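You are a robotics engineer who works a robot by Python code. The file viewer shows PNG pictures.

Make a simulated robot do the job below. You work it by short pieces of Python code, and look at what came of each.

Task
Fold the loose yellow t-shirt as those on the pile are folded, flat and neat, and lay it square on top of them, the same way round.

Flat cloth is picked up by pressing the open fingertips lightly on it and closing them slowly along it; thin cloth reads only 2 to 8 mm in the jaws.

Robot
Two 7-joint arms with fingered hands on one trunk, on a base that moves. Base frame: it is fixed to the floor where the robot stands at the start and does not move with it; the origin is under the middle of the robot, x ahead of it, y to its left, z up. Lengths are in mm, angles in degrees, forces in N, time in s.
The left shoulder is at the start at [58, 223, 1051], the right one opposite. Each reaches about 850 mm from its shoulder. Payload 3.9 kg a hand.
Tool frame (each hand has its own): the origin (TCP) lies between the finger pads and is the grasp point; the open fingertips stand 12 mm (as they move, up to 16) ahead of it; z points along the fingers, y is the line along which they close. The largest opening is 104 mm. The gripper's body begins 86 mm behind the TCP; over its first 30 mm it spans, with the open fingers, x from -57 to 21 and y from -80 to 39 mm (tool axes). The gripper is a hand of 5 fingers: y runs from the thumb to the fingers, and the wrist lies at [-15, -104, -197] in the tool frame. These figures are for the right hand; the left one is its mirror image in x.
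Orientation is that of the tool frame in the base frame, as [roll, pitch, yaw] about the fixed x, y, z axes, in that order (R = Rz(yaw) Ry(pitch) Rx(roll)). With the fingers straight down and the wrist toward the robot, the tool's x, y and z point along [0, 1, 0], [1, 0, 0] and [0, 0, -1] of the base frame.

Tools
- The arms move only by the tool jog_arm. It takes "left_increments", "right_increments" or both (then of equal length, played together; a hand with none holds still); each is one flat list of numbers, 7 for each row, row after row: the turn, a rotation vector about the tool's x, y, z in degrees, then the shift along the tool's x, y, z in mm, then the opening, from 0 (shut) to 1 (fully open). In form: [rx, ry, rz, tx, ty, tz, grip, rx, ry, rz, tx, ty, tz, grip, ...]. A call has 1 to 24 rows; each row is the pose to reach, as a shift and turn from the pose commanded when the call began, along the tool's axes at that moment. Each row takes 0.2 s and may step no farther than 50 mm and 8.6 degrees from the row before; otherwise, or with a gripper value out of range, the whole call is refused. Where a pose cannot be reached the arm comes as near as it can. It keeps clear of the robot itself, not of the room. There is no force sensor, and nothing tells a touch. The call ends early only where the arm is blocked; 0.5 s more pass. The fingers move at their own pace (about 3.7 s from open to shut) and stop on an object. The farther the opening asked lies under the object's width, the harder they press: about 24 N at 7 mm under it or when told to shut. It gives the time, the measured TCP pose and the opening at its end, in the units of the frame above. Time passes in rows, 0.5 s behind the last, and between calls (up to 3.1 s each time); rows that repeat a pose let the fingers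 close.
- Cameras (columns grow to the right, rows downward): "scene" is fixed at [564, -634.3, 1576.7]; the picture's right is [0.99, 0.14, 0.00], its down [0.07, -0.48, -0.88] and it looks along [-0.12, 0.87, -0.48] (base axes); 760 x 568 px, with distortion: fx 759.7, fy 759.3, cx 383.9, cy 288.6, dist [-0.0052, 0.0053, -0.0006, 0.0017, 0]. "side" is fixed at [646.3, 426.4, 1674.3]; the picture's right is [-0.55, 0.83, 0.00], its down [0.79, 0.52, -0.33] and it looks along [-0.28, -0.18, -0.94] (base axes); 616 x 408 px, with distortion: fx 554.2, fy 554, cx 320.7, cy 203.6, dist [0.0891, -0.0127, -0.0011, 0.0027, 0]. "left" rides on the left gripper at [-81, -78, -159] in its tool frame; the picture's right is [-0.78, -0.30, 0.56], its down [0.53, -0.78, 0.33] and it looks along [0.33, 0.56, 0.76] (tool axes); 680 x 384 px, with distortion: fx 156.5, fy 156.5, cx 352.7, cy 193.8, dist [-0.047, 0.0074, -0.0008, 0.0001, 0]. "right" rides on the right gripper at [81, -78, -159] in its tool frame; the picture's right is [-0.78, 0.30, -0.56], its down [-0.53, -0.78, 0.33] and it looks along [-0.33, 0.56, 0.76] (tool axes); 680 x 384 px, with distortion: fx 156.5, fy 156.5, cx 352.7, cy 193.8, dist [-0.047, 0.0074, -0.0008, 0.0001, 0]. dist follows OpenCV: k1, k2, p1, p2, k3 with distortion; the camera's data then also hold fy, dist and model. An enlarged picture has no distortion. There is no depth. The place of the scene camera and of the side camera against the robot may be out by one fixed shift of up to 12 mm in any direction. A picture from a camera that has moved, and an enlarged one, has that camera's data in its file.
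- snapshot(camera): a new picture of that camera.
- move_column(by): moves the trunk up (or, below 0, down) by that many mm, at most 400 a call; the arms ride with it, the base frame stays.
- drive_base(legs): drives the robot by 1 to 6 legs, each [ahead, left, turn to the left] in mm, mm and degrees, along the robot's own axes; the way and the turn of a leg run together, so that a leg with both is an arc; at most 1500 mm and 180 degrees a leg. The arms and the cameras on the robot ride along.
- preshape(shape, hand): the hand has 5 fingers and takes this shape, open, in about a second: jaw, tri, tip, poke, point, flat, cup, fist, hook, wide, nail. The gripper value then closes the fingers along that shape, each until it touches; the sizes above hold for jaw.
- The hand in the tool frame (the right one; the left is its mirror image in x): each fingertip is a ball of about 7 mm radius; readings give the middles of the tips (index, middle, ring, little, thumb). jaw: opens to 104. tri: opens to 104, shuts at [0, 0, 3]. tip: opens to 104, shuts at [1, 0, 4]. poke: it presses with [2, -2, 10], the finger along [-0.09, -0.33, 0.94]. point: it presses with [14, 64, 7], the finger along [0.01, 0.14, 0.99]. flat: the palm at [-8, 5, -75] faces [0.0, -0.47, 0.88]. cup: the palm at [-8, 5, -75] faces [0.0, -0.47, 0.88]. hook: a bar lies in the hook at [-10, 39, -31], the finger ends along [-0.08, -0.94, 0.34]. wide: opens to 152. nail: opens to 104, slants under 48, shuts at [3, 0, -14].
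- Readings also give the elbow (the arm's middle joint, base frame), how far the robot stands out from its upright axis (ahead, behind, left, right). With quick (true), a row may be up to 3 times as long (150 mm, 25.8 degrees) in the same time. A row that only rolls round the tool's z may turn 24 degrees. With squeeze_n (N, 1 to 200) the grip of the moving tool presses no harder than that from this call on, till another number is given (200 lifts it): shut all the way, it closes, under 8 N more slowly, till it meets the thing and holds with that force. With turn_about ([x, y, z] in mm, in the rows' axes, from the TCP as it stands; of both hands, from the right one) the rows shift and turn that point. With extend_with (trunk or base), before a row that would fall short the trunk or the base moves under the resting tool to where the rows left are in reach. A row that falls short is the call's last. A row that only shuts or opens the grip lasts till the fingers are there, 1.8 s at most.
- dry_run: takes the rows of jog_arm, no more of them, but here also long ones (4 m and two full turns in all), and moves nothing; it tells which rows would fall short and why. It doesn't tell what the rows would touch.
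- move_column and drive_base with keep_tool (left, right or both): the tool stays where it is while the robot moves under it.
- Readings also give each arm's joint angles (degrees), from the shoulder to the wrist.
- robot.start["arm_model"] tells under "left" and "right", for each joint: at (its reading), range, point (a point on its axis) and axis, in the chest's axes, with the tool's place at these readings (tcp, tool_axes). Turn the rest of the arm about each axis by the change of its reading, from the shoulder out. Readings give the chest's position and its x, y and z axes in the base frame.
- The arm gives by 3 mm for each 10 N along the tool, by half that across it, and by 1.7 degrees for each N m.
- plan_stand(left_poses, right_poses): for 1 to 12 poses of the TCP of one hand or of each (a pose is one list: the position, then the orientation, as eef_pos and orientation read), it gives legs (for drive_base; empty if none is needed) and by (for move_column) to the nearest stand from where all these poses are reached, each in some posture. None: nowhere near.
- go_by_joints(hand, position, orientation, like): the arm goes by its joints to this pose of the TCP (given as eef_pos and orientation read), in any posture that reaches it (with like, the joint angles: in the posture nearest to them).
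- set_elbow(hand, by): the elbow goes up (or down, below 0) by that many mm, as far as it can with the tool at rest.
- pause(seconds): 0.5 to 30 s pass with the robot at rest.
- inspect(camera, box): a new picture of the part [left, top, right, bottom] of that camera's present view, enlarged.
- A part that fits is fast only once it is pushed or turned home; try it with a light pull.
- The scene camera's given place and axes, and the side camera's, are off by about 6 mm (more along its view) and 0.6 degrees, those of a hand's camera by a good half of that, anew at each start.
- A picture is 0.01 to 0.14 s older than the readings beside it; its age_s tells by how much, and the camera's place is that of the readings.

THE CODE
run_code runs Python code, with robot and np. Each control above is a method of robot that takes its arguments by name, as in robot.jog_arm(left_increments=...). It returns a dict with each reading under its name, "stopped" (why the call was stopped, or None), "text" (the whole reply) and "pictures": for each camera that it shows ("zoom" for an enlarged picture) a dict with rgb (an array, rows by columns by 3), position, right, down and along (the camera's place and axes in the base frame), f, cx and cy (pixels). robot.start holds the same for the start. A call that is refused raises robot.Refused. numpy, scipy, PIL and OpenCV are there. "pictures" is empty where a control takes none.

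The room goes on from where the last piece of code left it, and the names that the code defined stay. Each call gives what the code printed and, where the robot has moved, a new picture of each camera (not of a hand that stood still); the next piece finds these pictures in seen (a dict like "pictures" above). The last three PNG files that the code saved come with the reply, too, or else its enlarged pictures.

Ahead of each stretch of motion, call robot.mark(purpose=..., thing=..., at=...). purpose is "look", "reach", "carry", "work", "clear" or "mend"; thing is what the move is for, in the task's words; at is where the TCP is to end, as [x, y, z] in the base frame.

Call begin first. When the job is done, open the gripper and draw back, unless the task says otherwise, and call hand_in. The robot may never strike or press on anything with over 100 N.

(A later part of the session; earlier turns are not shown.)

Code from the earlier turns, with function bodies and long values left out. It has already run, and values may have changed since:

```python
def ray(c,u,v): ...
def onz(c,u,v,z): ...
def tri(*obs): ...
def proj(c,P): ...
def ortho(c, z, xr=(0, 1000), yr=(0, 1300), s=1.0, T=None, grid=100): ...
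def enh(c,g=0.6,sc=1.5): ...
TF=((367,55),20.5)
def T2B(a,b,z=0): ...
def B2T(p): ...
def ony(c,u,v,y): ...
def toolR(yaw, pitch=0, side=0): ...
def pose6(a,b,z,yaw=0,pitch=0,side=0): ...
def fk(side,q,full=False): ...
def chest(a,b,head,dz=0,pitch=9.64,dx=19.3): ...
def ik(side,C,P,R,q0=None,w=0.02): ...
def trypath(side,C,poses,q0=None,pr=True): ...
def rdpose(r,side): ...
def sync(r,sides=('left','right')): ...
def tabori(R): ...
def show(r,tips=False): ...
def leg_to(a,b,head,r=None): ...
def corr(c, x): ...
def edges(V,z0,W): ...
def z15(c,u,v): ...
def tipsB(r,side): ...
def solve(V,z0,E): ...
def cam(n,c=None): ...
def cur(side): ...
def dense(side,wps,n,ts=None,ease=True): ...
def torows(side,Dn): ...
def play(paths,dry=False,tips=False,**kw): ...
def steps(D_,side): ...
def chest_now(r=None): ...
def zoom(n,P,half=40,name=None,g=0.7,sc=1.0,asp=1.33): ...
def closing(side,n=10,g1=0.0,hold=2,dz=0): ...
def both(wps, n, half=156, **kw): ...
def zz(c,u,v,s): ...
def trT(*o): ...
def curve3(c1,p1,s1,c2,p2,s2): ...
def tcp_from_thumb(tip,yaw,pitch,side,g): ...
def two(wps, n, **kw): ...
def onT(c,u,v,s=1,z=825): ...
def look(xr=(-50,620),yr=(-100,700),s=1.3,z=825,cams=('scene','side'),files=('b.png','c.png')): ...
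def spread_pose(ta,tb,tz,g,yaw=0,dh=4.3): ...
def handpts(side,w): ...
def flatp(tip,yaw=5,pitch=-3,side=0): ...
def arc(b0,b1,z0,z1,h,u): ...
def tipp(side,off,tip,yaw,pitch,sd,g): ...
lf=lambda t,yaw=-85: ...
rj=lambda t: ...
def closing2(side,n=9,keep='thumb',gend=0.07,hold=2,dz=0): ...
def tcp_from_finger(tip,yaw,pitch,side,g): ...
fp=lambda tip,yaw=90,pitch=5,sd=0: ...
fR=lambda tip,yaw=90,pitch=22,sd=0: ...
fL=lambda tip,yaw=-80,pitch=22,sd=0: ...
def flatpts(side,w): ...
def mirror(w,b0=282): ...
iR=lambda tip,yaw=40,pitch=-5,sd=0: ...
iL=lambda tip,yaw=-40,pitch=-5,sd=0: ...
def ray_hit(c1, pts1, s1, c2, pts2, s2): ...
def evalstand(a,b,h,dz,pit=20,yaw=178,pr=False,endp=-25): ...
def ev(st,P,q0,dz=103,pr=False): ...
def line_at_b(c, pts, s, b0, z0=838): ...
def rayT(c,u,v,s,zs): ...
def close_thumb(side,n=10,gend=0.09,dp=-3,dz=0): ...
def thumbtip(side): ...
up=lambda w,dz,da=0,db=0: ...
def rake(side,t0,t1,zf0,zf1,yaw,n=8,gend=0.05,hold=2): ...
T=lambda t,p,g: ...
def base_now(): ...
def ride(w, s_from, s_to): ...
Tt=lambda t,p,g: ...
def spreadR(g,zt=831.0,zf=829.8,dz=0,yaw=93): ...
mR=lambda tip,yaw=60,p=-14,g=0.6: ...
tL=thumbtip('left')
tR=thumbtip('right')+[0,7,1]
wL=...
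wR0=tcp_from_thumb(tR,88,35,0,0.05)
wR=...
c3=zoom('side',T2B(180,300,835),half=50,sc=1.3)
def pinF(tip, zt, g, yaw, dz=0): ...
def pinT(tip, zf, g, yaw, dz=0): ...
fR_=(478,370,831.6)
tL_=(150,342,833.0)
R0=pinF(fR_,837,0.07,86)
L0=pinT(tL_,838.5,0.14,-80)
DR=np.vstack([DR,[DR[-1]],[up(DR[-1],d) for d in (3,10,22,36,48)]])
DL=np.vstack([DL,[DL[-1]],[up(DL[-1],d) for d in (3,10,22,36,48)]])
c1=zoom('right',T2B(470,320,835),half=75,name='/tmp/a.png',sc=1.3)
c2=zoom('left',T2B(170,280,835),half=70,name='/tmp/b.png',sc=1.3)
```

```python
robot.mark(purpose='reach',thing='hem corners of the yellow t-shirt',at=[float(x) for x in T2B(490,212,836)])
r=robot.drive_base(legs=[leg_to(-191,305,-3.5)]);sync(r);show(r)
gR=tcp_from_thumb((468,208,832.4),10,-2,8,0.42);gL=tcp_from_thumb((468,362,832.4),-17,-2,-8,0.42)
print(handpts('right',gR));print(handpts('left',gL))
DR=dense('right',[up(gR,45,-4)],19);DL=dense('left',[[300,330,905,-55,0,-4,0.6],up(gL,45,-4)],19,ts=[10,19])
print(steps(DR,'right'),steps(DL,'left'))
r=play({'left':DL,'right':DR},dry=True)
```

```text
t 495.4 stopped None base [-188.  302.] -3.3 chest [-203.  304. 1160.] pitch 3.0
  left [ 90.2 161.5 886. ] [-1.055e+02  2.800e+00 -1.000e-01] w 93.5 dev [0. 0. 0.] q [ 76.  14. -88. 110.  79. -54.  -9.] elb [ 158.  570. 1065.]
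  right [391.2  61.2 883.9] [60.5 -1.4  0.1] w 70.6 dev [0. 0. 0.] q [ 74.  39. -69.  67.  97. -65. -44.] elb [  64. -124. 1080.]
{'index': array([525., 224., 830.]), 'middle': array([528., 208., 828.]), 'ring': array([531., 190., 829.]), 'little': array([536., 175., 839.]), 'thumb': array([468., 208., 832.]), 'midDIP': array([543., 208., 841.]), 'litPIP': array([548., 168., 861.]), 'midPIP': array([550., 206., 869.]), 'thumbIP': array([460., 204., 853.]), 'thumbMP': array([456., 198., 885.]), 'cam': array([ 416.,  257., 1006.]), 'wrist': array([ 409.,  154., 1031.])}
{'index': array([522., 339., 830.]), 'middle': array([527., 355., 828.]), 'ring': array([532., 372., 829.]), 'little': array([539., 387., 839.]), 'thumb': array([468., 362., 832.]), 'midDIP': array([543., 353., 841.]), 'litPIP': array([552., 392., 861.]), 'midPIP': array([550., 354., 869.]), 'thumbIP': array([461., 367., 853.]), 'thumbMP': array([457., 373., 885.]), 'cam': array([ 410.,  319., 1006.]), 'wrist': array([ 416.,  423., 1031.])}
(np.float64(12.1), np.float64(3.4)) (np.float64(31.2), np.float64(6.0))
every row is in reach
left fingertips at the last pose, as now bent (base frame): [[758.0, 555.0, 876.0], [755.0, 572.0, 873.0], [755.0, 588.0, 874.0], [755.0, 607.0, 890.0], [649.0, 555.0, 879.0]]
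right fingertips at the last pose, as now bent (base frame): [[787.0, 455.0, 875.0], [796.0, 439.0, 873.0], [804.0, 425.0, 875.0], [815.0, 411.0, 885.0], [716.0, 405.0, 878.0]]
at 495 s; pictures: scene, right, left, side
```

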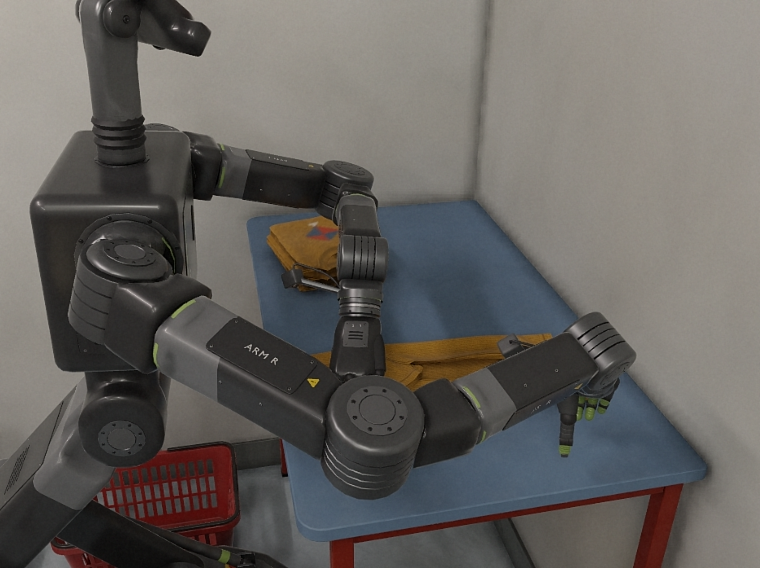

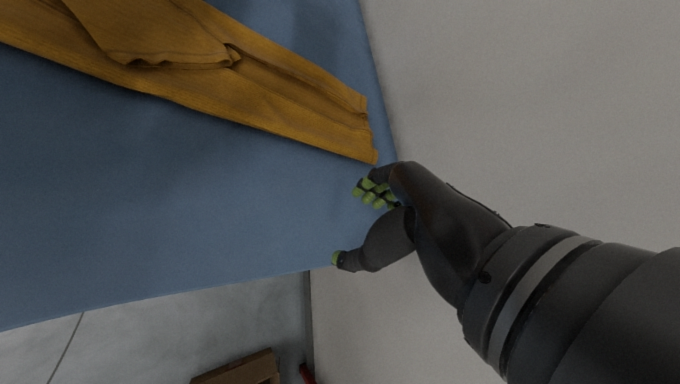

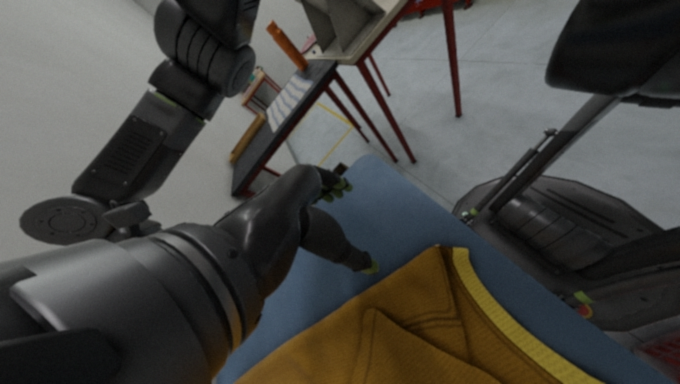

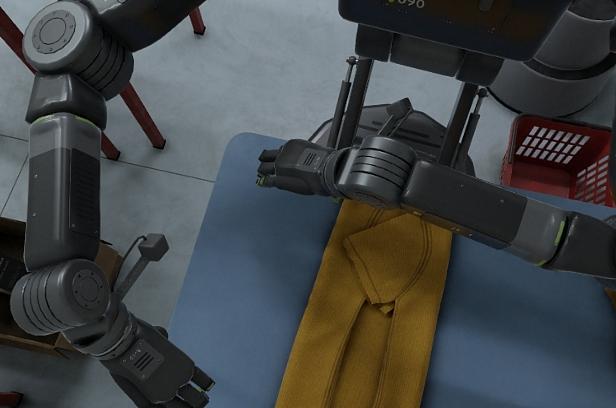

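```python
c0=zoom('right',T2B(200,265,835),half=60,name='/tmp/c.png',sc=1.3)
r=play({'left':DL,'right':DR},tips=True)
o=look(xr=(400,560),yr=(150,420),s=3.6,z=828,cams=('left','right'),files=('/tmp/a.png','/tmp/b.png'))
```

```text
t 500.3 stopped None base [-188.  302.] -3.3 chest [-203.  306. 1161.] pitch 3.0
  left [491.4 354.2 880.4] [-17.2  -2.   -8.1] w 44.0 dev [-1.   0.1  1.1] q [ 80.  19. -78.  56.  68. -54.  27.] elb [ 159.  597. 1091.]
    tips [[-6.1, 29.3, 4.3], [11.2, 28.9, 3.8], [26.8, 29.9, 1.5], [43.4, 32.1, -12.1], [-0.1, -29.4, 2.8]]
  right [492.2 212.9 879.9] [10.1 -1.7  8. ] w 44.2 dev [-0.8 -0.1  0.6] q [ 80.  13. -79.  50.  67. -53.  28.] elb [ 134.    9. 1092.]
    tips [[6.3, 28.9, 4.0], [-11.0, 29.2, 4.2], [-26.9, 29.4, 0.1], [-43.5, 32.1, -11.4], [0.4, -29.8, 3.1]]
at 500 s; pictures: scene, right, left, side, c.png, a.png, b.png
```

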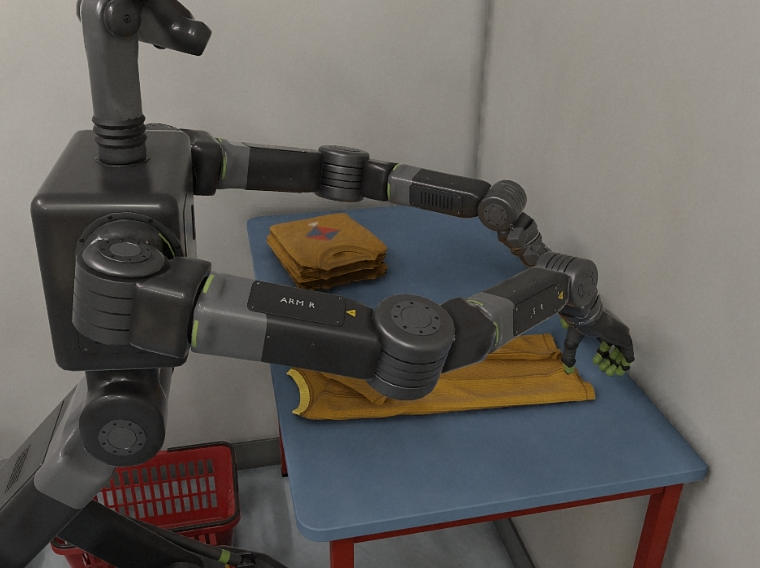

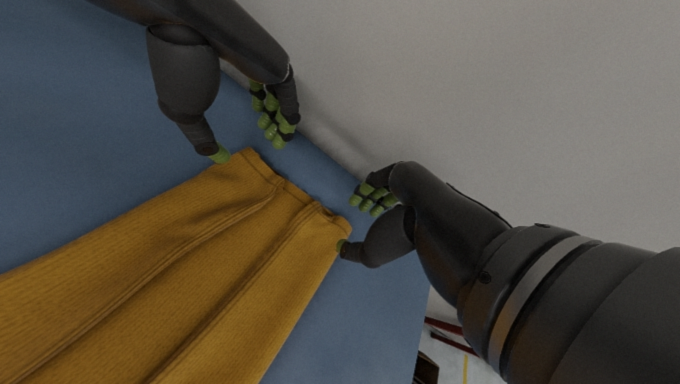

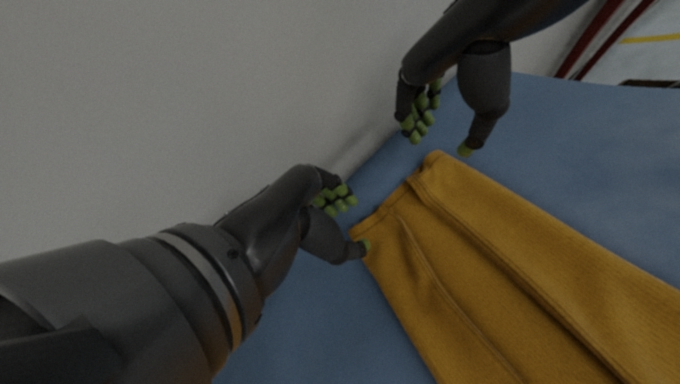

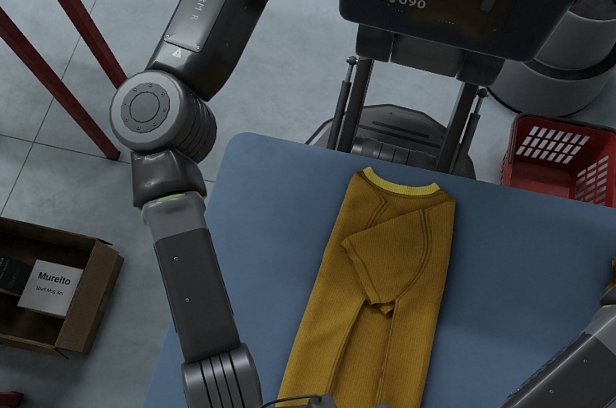

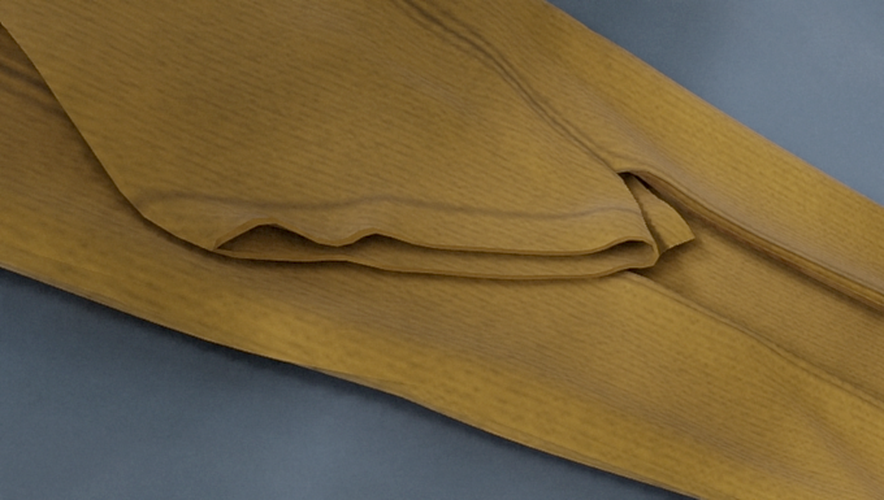

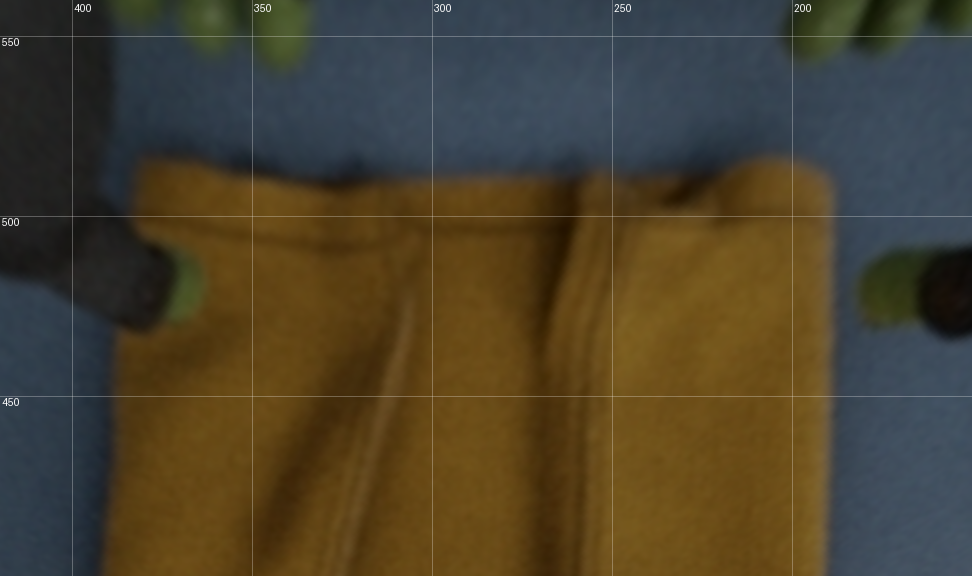

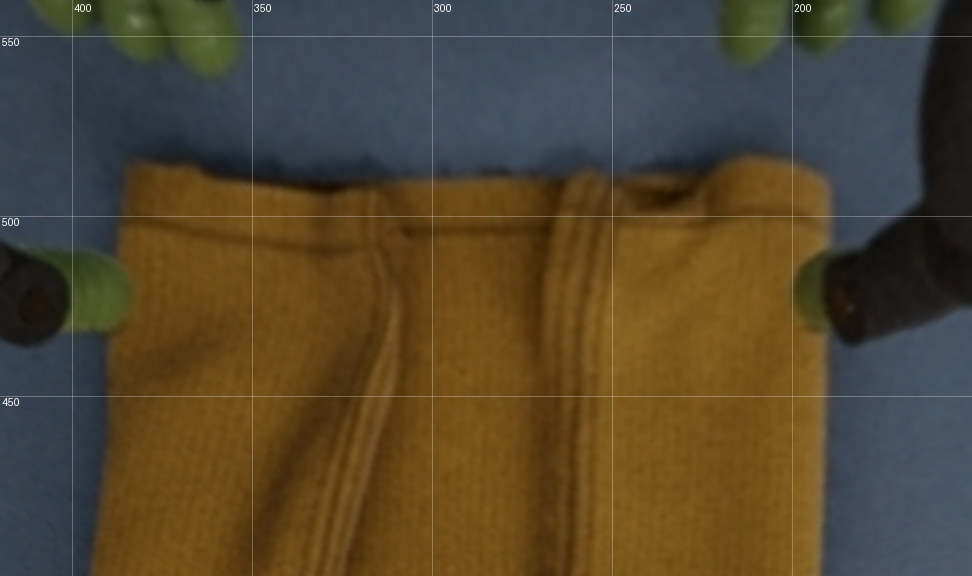

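```python
gR=tcp_from_thumb((471,208,832.4),10,-1.5,8,0.42);gL=tcp_from_thumb((471,366,832.4),-17,-1.5,-8,0.42)
DR=dense('right',[gR],7);DL=dense('left',[gL],7)
r=play({'left':DL,'right':DR})
DR=close_thumb('right',11,gend=0.08,dp=-1);DL=close_thumb('left',11,gend=0.08,dp=-1)
r=play({'left':DL,'right':DR},squeeze_n=14)
robot.mark(purpose='work',thing='hem half of the yellow t-shirt (fold it up to the shoulders)',at=[float(x) for x in T2B(66,236,856)])
wR,wL=cur('right'),cur('left');print(wR,wL)
DR=dense('right',[(452,213,885,10,0,8,0)],6);DL=dense('left',[(452,365,885,-17,0,-8,0)],6)
r=play({'left':DL,'right':DR},tips=True)
c1=zoom('right',T2B(452,365,875),half=45,name='/tmp/a.png',sc=1.3)
c2=zoom('left',T2B(452,213,875),half=45,name='/tmp/b.png',sc=1.3)
c3=zoom('scene',T2B(452,213,865),half=45,name='/tmp/c.png',sc=1.3)
```

```text
t 502.0 stopped None base [-188.  302.] -3.3 chest [-203.  306. 1160.] pitch 3.0
  left [498.7 357.8 836.1] [-17.2  -1.6  -8.2] w 44.2 dev [-0.5 -0.2  1.5] q [ 76.  17. -80.  49.  69. -48.  23.] elb [ 158.  585. 1072.]
  right [499.  212.7 835.1] [10.1 -1.4  7.8] w 44.2 dev [-1.  -0.3  0.5] q [ 76.  10. -78.  42.  66. -48.  24.] elb [ 133.   27. 1071.]
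t 505.0 stopped None base [-188.  302.] -3.3 chest [-203.  306. 1160.] pitch 3.0
  left [482.2 362.9 836.2] [-17.1  -2.2  -8.2] w 12.0 dev [-0.1 -0.1  1.3] q [ 76.  20. -80.  56.  67. -49.  28.] elb [ 152.  605. 1071.]
  right [482.1 209.8 835.5] [10.1 -2.4  8.2] w 8.1 dev [-0.6  0.   0.6] q [ 77.  14. -81.  50.  66. -49.  29.] elb [ 129.    5. 1073.]
[482.67204671 209.63413654 834.8593746   10.          -2.5
   8.           0.        ] [482.38589389 362.95557939 834.8593746  -17.          -2.5
  -8.           0.        ]
t 506.8 stopped None base [-188.  302.] -3.3 chest [-203.  306. 1161.] pitch 3.0
  left [451.5 365.5 885.9] [-17.   -0.   -7.9] w 7.6 dev [-0.7  0.3  0.9] q [ 79.  28. -81.  74.  62. -54.  39.] elb [ 144.  648. 1092.]
    tips [[-6.2, 10.6, 4.2], [11.0, 10.3, 1.4], [28.6, 6.9, 1.4], [43.1, 9.0, -11.8], [-2.1, -3.2, 0.1]]
  right [451.5 212.7 885.1] [ 9.9 -0.3  7.8] w 3.1 dev [-0.4 -0.5  0.1] q [ 80.  21. -81.  68.  60. -55.  41.] elb [ 120.  -37. 1090.]
    tips [[6.8, 9.2, 4.3], [-11.0, 7.4, 3.1], [-27.9, 2.9, 0.9], [-41.3, 5.9, -12.1], [0.4, -3.4, 0.7]]
at 507 s; pictures: scene, right, left, side, a.png, b.png, c.png
```

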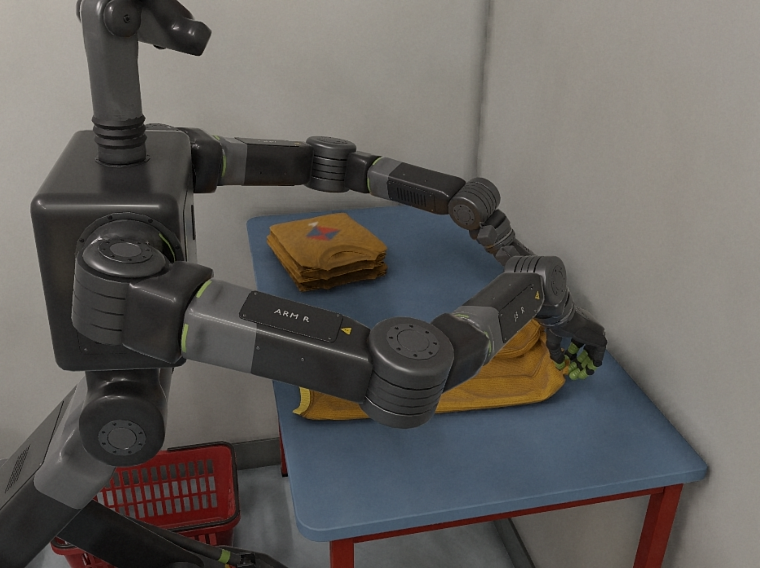

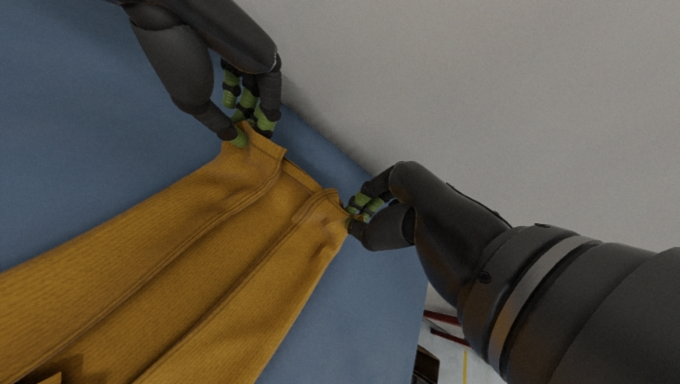

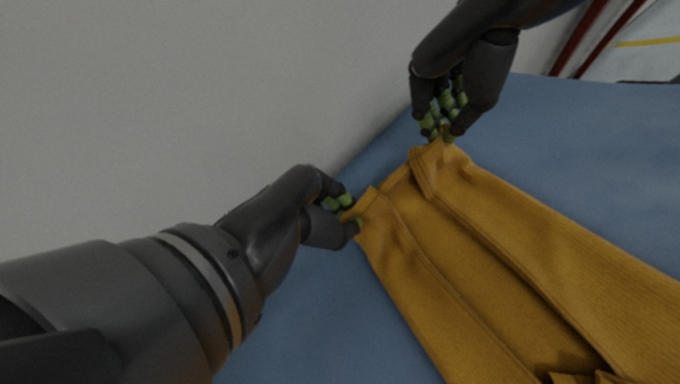

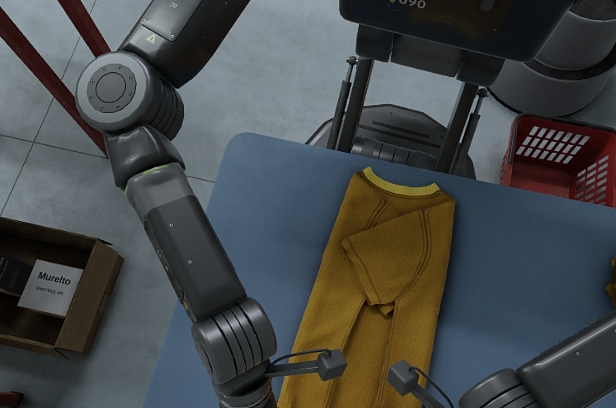

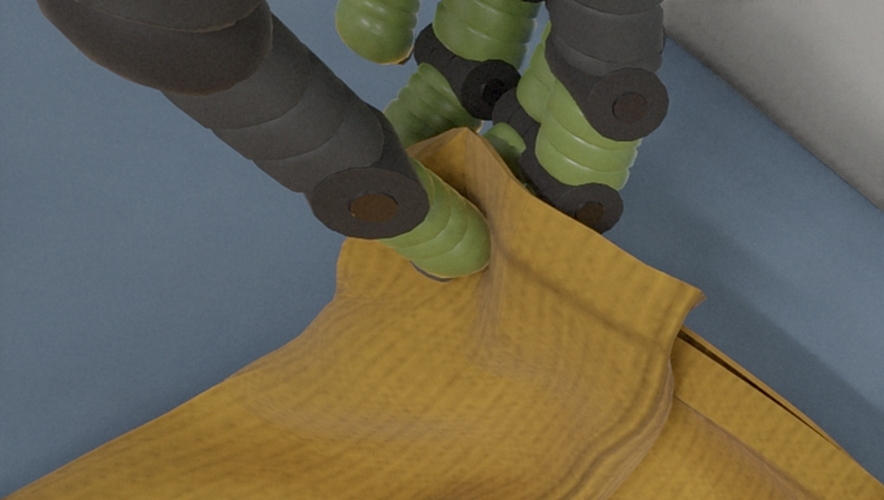

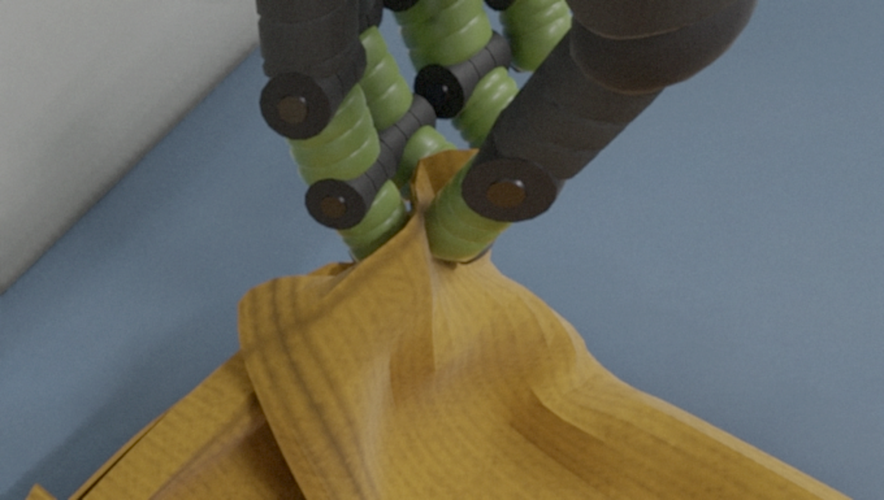

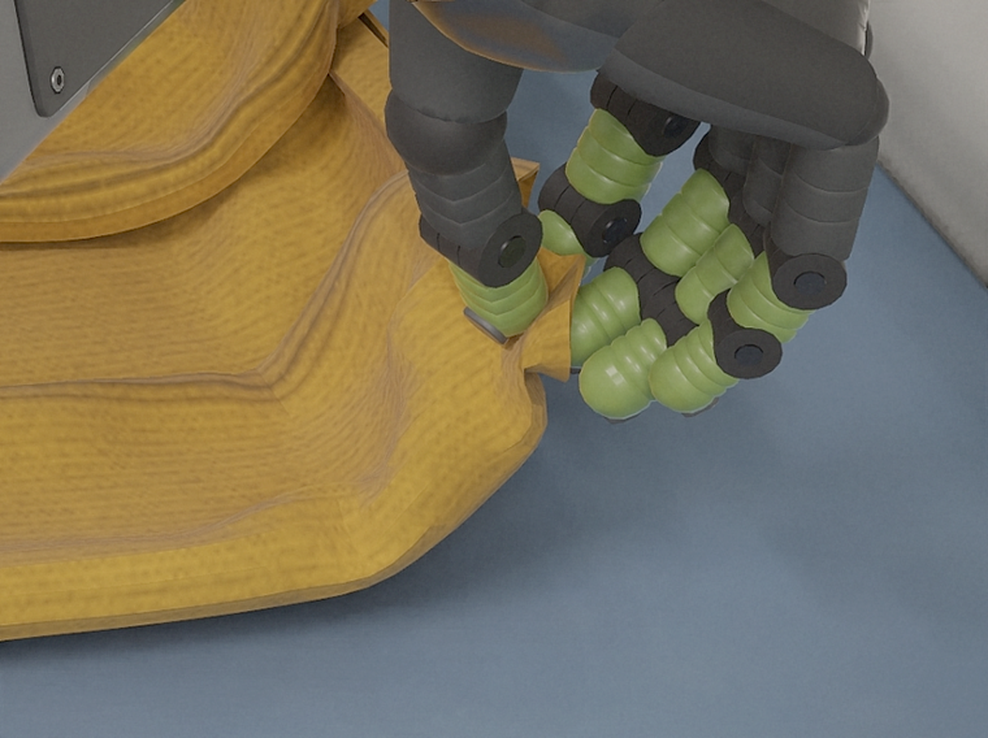

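```python
DR=dense('right',[(410,217,945,10,4,8,0),(360,220,995,10,8,8,0)],8,ts=[4,8]);DL=dense('left',[(410,370,945,-17,4,-8,0),(360,373,995,-17,8,-8,0)],8,ts=[4,8])
r=play({'left':DL,'right':DR})
r=robot.drive_base(legs=[leg_to(-388,314,-3.4)]);sync(r);show(r)
DR=dense('right',[(105,234,935,10,24,8,0),(60,236,868,10,38,8,0)],11,ts=[5.5,11]);DL=dense('left',[(108,388,935,-17,24,-8,0),(64,390,868,-17,38,-8,0)],11,ts=[5.5,11])
print(steps(DR,'right'),handpts('right',DR[-1]),handpts('left',DL[-1]))
r=play({'left':DL,'right':DR},dry=True)
```

```text
t 509.1 stopped None base [-188.  302.] -3.3 chest [-204.  306. 1160.] pitch 3.0
  left [358.6 373.  995.8] [-16.7   7.9  -8.2] w 7.3 dev [-1.3 -0.5  0.8] q [ 85.  43. -77. 108.  55. -65.  58.] elb [ 110.  719. 1129.]
  right [358.9 219.8 995.3] [10.   8.1  8. ] w 3.1 dev [-1.  -0.5  0.3] q [ 85.  35. -78. 104.  52. -68.  61.] elb [  90. -106. 1126.]
t 511.4 stopped None base [-388.  316.] -3.4 chest [-404.  318. 1160.] pitch 3.0
  left [159.1 384.1 995.7] [-16.8   8.   -7.8] w 7.3 dev [0. 0. 0.] q [ 85.  43. -77. 108.  55. -65.  58.] elb [ -89.  730. 1129.]
  right [158.9 230.3 995. ] [9.9 8.  8. ] w 3.1 dev [0. 0. 0.] q [ 85.  35. -78. 104.  52. -68.  61.] elb [-111.  -95. 1126.]
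(np.float64(18.3), np.float64(3.4)) {'index': array([ 67., 244., 870.]), 'middle': array([ 71., 227., 868.]), 'ring': array([ 73., 210., 870.]), 'little': array([ 71., 193., 878.]), 'thumb': array([ 56., 236., 861.]), 'midDIP': array([ 75., 226., 888.]), 'litPIP': array([ 67., 184., 902.]), 'midPIP': array([ 69., 221., 919.]), 'thumbIP': array([ 32., 229., 867.]), 'thumbMP': array([  2., 219., 883.]), 'cam': array([-113.,  264.,  953.]), 'wrist': array([-130.,  160.,  956.])} {'index': array([ 70., 381., 870.]), 'middle': array([ 76., 397., 868.]), 'ring': array([ 80., 414., 870.]), 'little': array([ 81., 431., 878.]), 'thumb': array([ 60., 391., 861.]), 'midDIP': array([ 80., 398., 888.]), 'litPIP': array([ 78., 441., 902.]), 'midPIP': array([ 75., 404., 919.]), 'thumbIP': array([ 37., 401., 867.]), 'thumbMP': array([  8., 414., 883.]), 'cam': array([-111.,  383.,  953.]), 'wrist': array([-116.,  489.,  956.])}
every row is in reach
left fingertips at the last pose, as now bent (base frame): [[301.0, 437.0, 873.0], [299.0, 454.0, 872.0], [296.0, 470.0, 868.0], [290.0, 487.0, 878.0], [287.0, 440.0, 867.0]]
right fingertips at the last pose, as now bent (base frame): [[345.0, 309.0, 872.0], [353.0, 292.0, 869.0], [359.0, 276.0, 867.0], [363.0, 260.0, 877.0], [338.0, 297.0, 866.0]]
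at 511 s; pictures: scene, right, left, side
```

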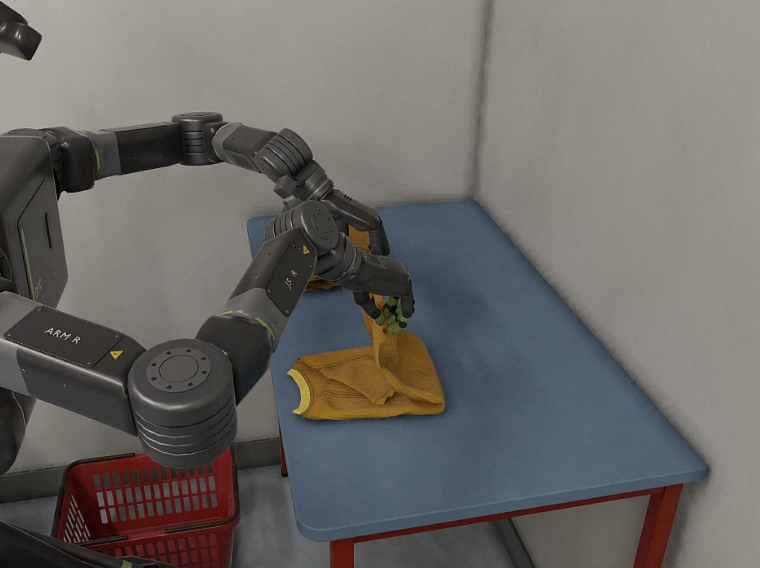

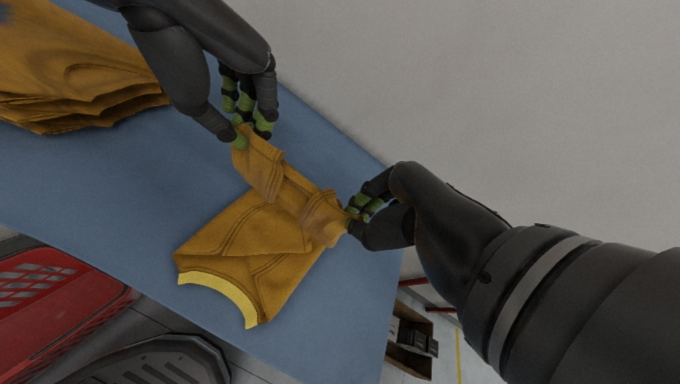

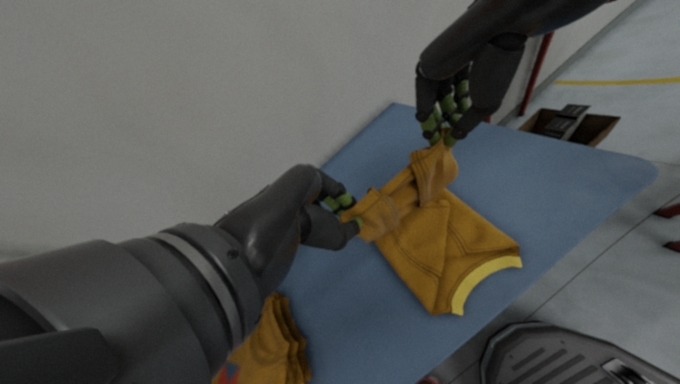

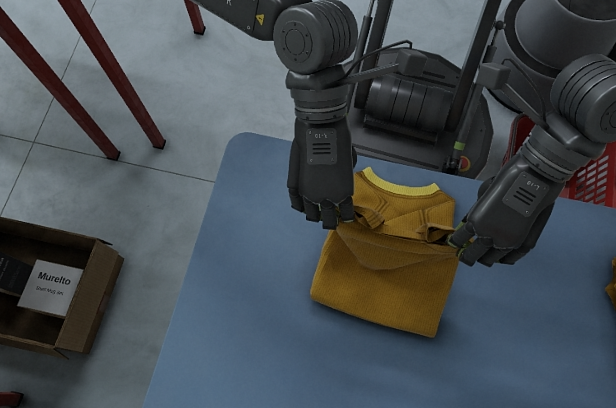

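```python
r=play({'left':DL,'right':DR},tips=True)
o=look(xr=(-20,320),yr=(150,470),s=3,z=835,cams=('side',),files=('/tmp/a.png',))
c1=zoom('right',T2B(60,330,845),half=80,name='/tmp/b.png',sc=1.3)
c3=zoom('scene',T2B(150,260,845),half=75,name='/tmp/c.png',sc=1.3)
```

```text
t 514.3 stopped None base [-388.  316.] -3.4 chest [-406.  318. 1160.] pitch 2.9
  left [ 62.9 389.6 868.3] [-16.9  37.9  -8.2] w 7.3 dev [-0.9 -0.7  0.3] q [ 45.  53. -81. 128. -27. -54.  93.] elb [-195.  778. 1002.]
    tips [[-6.2, 10.6, 4.2], [11.0, 10.3, 1.4], [26.7, 5.9, 1.4], [42.5, 8.0, -12.3], [-2.1, -3.2, 0.1]]
  right [ 59.5 236.3 868.3] [10.3 38.   7.8] w 3.1 dev [-0.6  0.1  0.3] q [ 50.  44. -86. 125. -26. -61.  92.] elb [-209. -132.  989.]
    tips [[6.8, 9.2, 4.3], [-11.0, 7.4, 3.1], [-27.9, 2.9, 0.9], [-41.3, 5.9, -12.1], [1.5, -2.7, 0.7]]
at 515 s; pictures: scene, right, left, side, a.png, b.png, c.png
```

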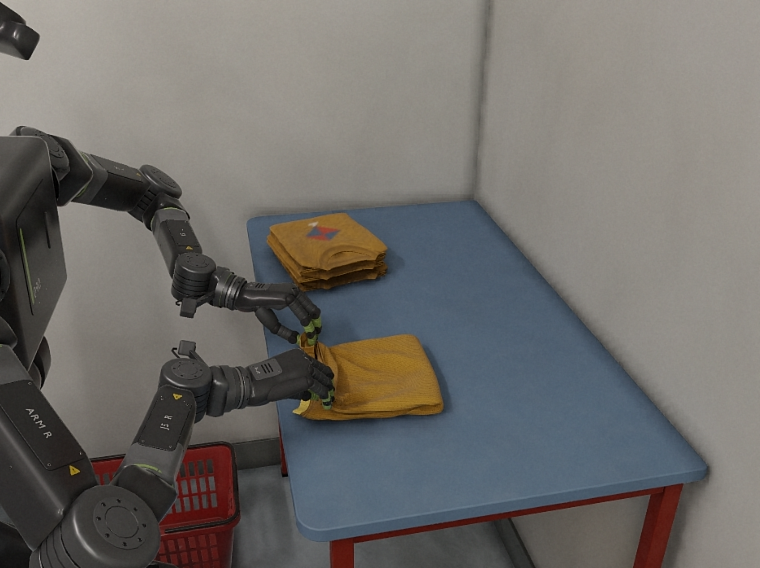

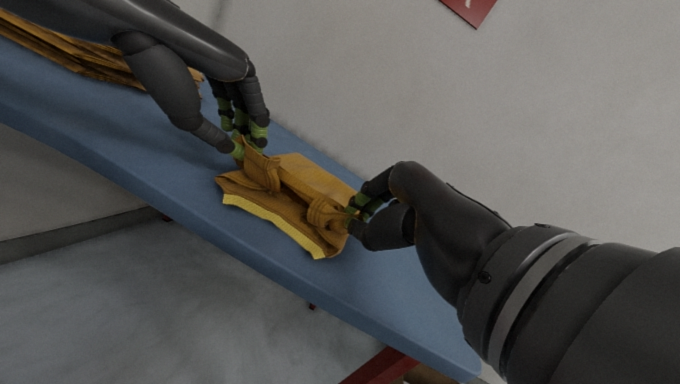

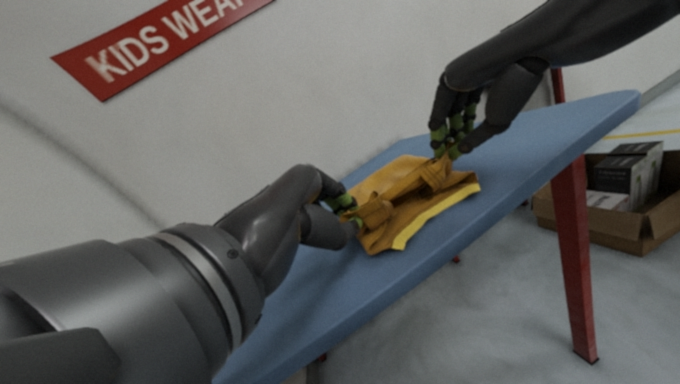

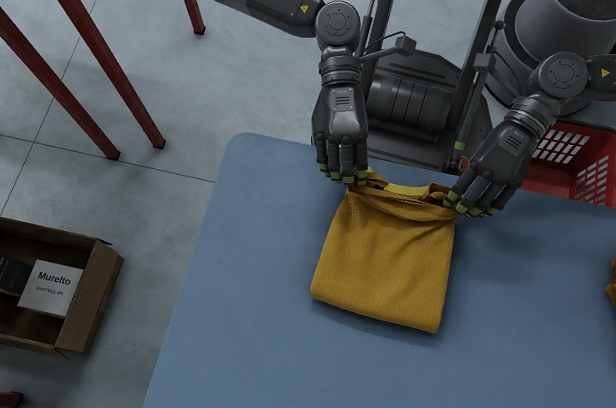

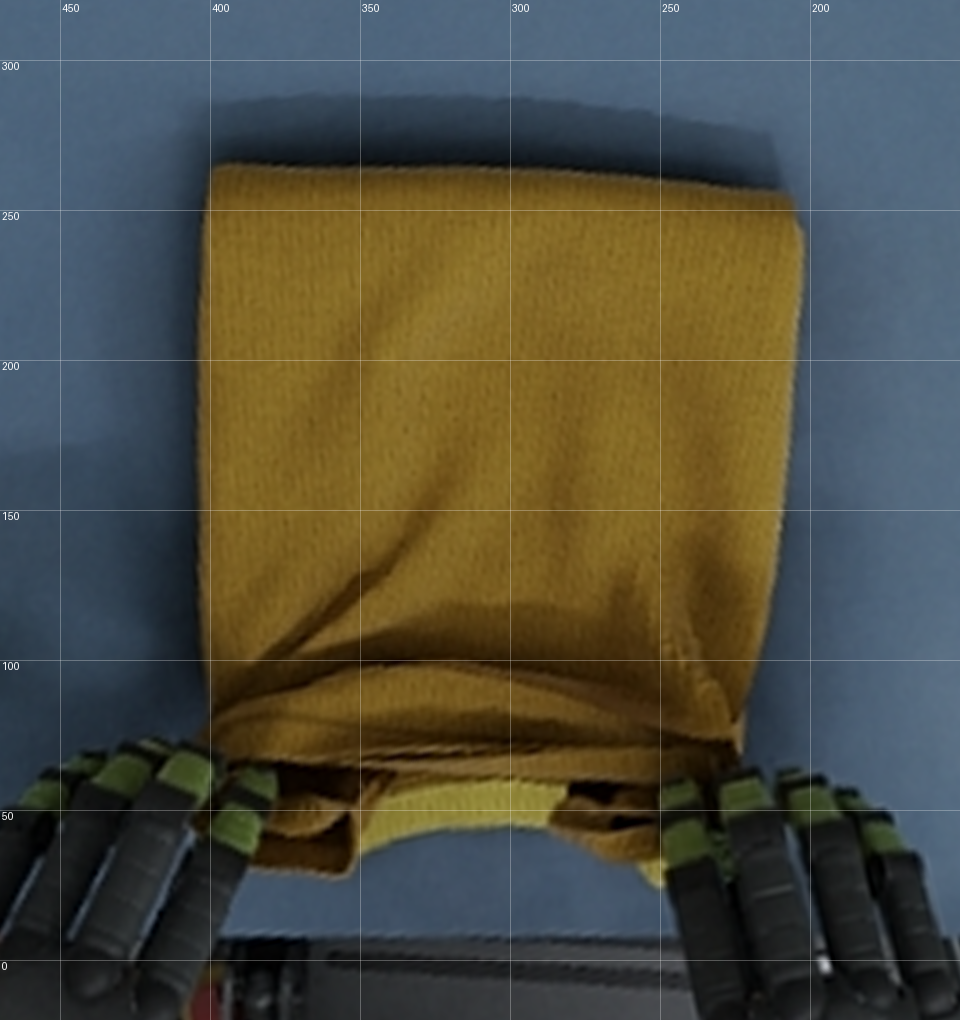

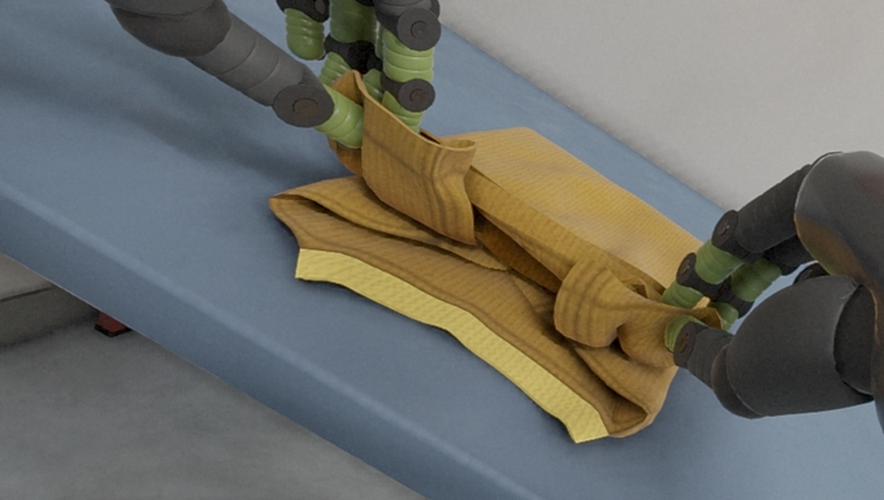

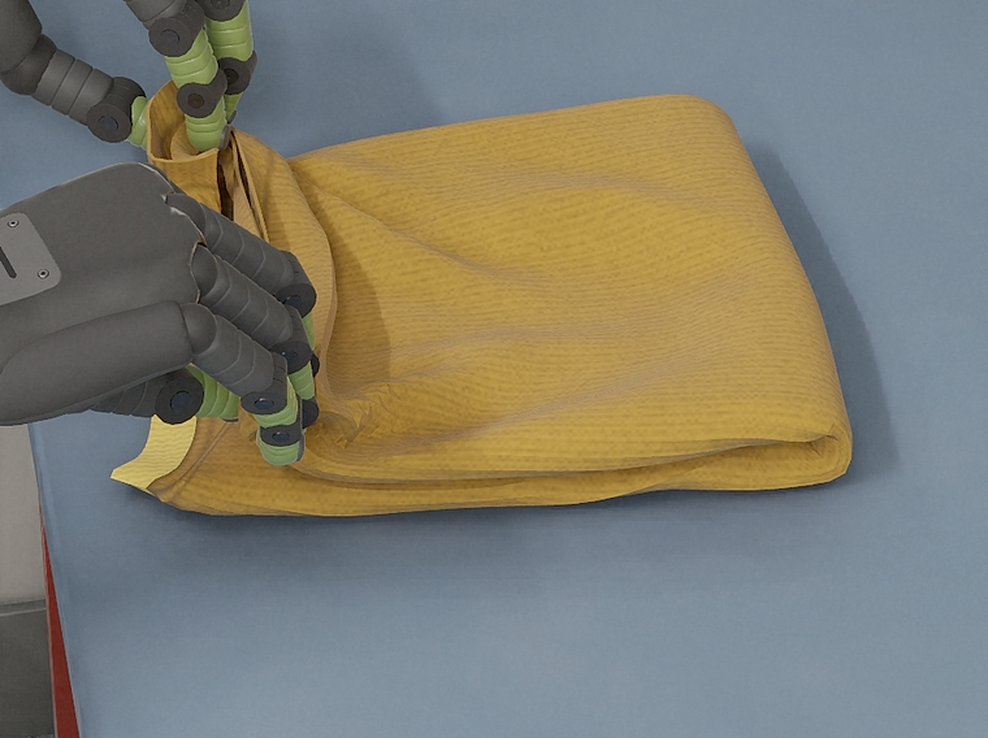

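```python
DR=dense('right',[(115,232,925,10,28,8,0),(175,227,975,10,20,8,0),(120,230,922,10,32,8,0),(71,232,858,10,44,8,0)],20,ts=[5,10,15,20]);DL=dense('left',[(120,389,925,-17,28,-8,0),(181,386,975,-17,20,-8,0),(127,390,922,-17,32,-8,0),(79,393,858,-17,44,-8,0)],20,ts=[5,10,15,20])
print(steps(DR,'right'))
r=play({'left':DL,'right':DR},tips=True)
o=look(xr=(-20,320),yr=(150,470),s=3,z=835,cams=('side',),files=('/tmp/a.png',))
c1=zoom('right',T2B(70,330,845),half=80,name='/tmp/b.png',sc=1.3)
c2=zoom('left',T2B(70,290,845),half=80,name='/tmp/c.png',sc=1.3)
```

```text
(np.float64(24.7), np.float64(3.8))
t 519.2 stopped None base [-388.  316.] -3.4 chest [-406.  318. 1160.] pitch 2.9
  left [ 77.9 392.8 858. ] [-17.   43.9  -7.9] w 5.3 dev [-1.  -0.6  0. ] q [ 39.  52. -78. 122. -40. -50. 100.] elb [-207.  775.  986.]
    tips [[-6.2, 10.6, 4.2], [11.1, 8.8, 3.3], [26.7, 5.9, 1.4], [42.5, 8.0, -12.3], [-0.5, -2.9, -0.3]]
  right [ 70.9 232.5 858.6] [10.3 44.1  7.8] w 3.1 dev [-0.3  0.4  0.6] q [ 46.  44. -85. 120. -38. -57.  98.] elb [-222. -131.  976.]
    tips [[6.8, 9.2, 4.3], [-11.0, 7.4, 3.1], [-27.9, 2.9, 0.9], [-41.3, 5.9, -12.1], [1.5, -2.7, 0.7]]
at 519 s; pictures: scene, right, left, side, a.png, b.png, c.png
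```

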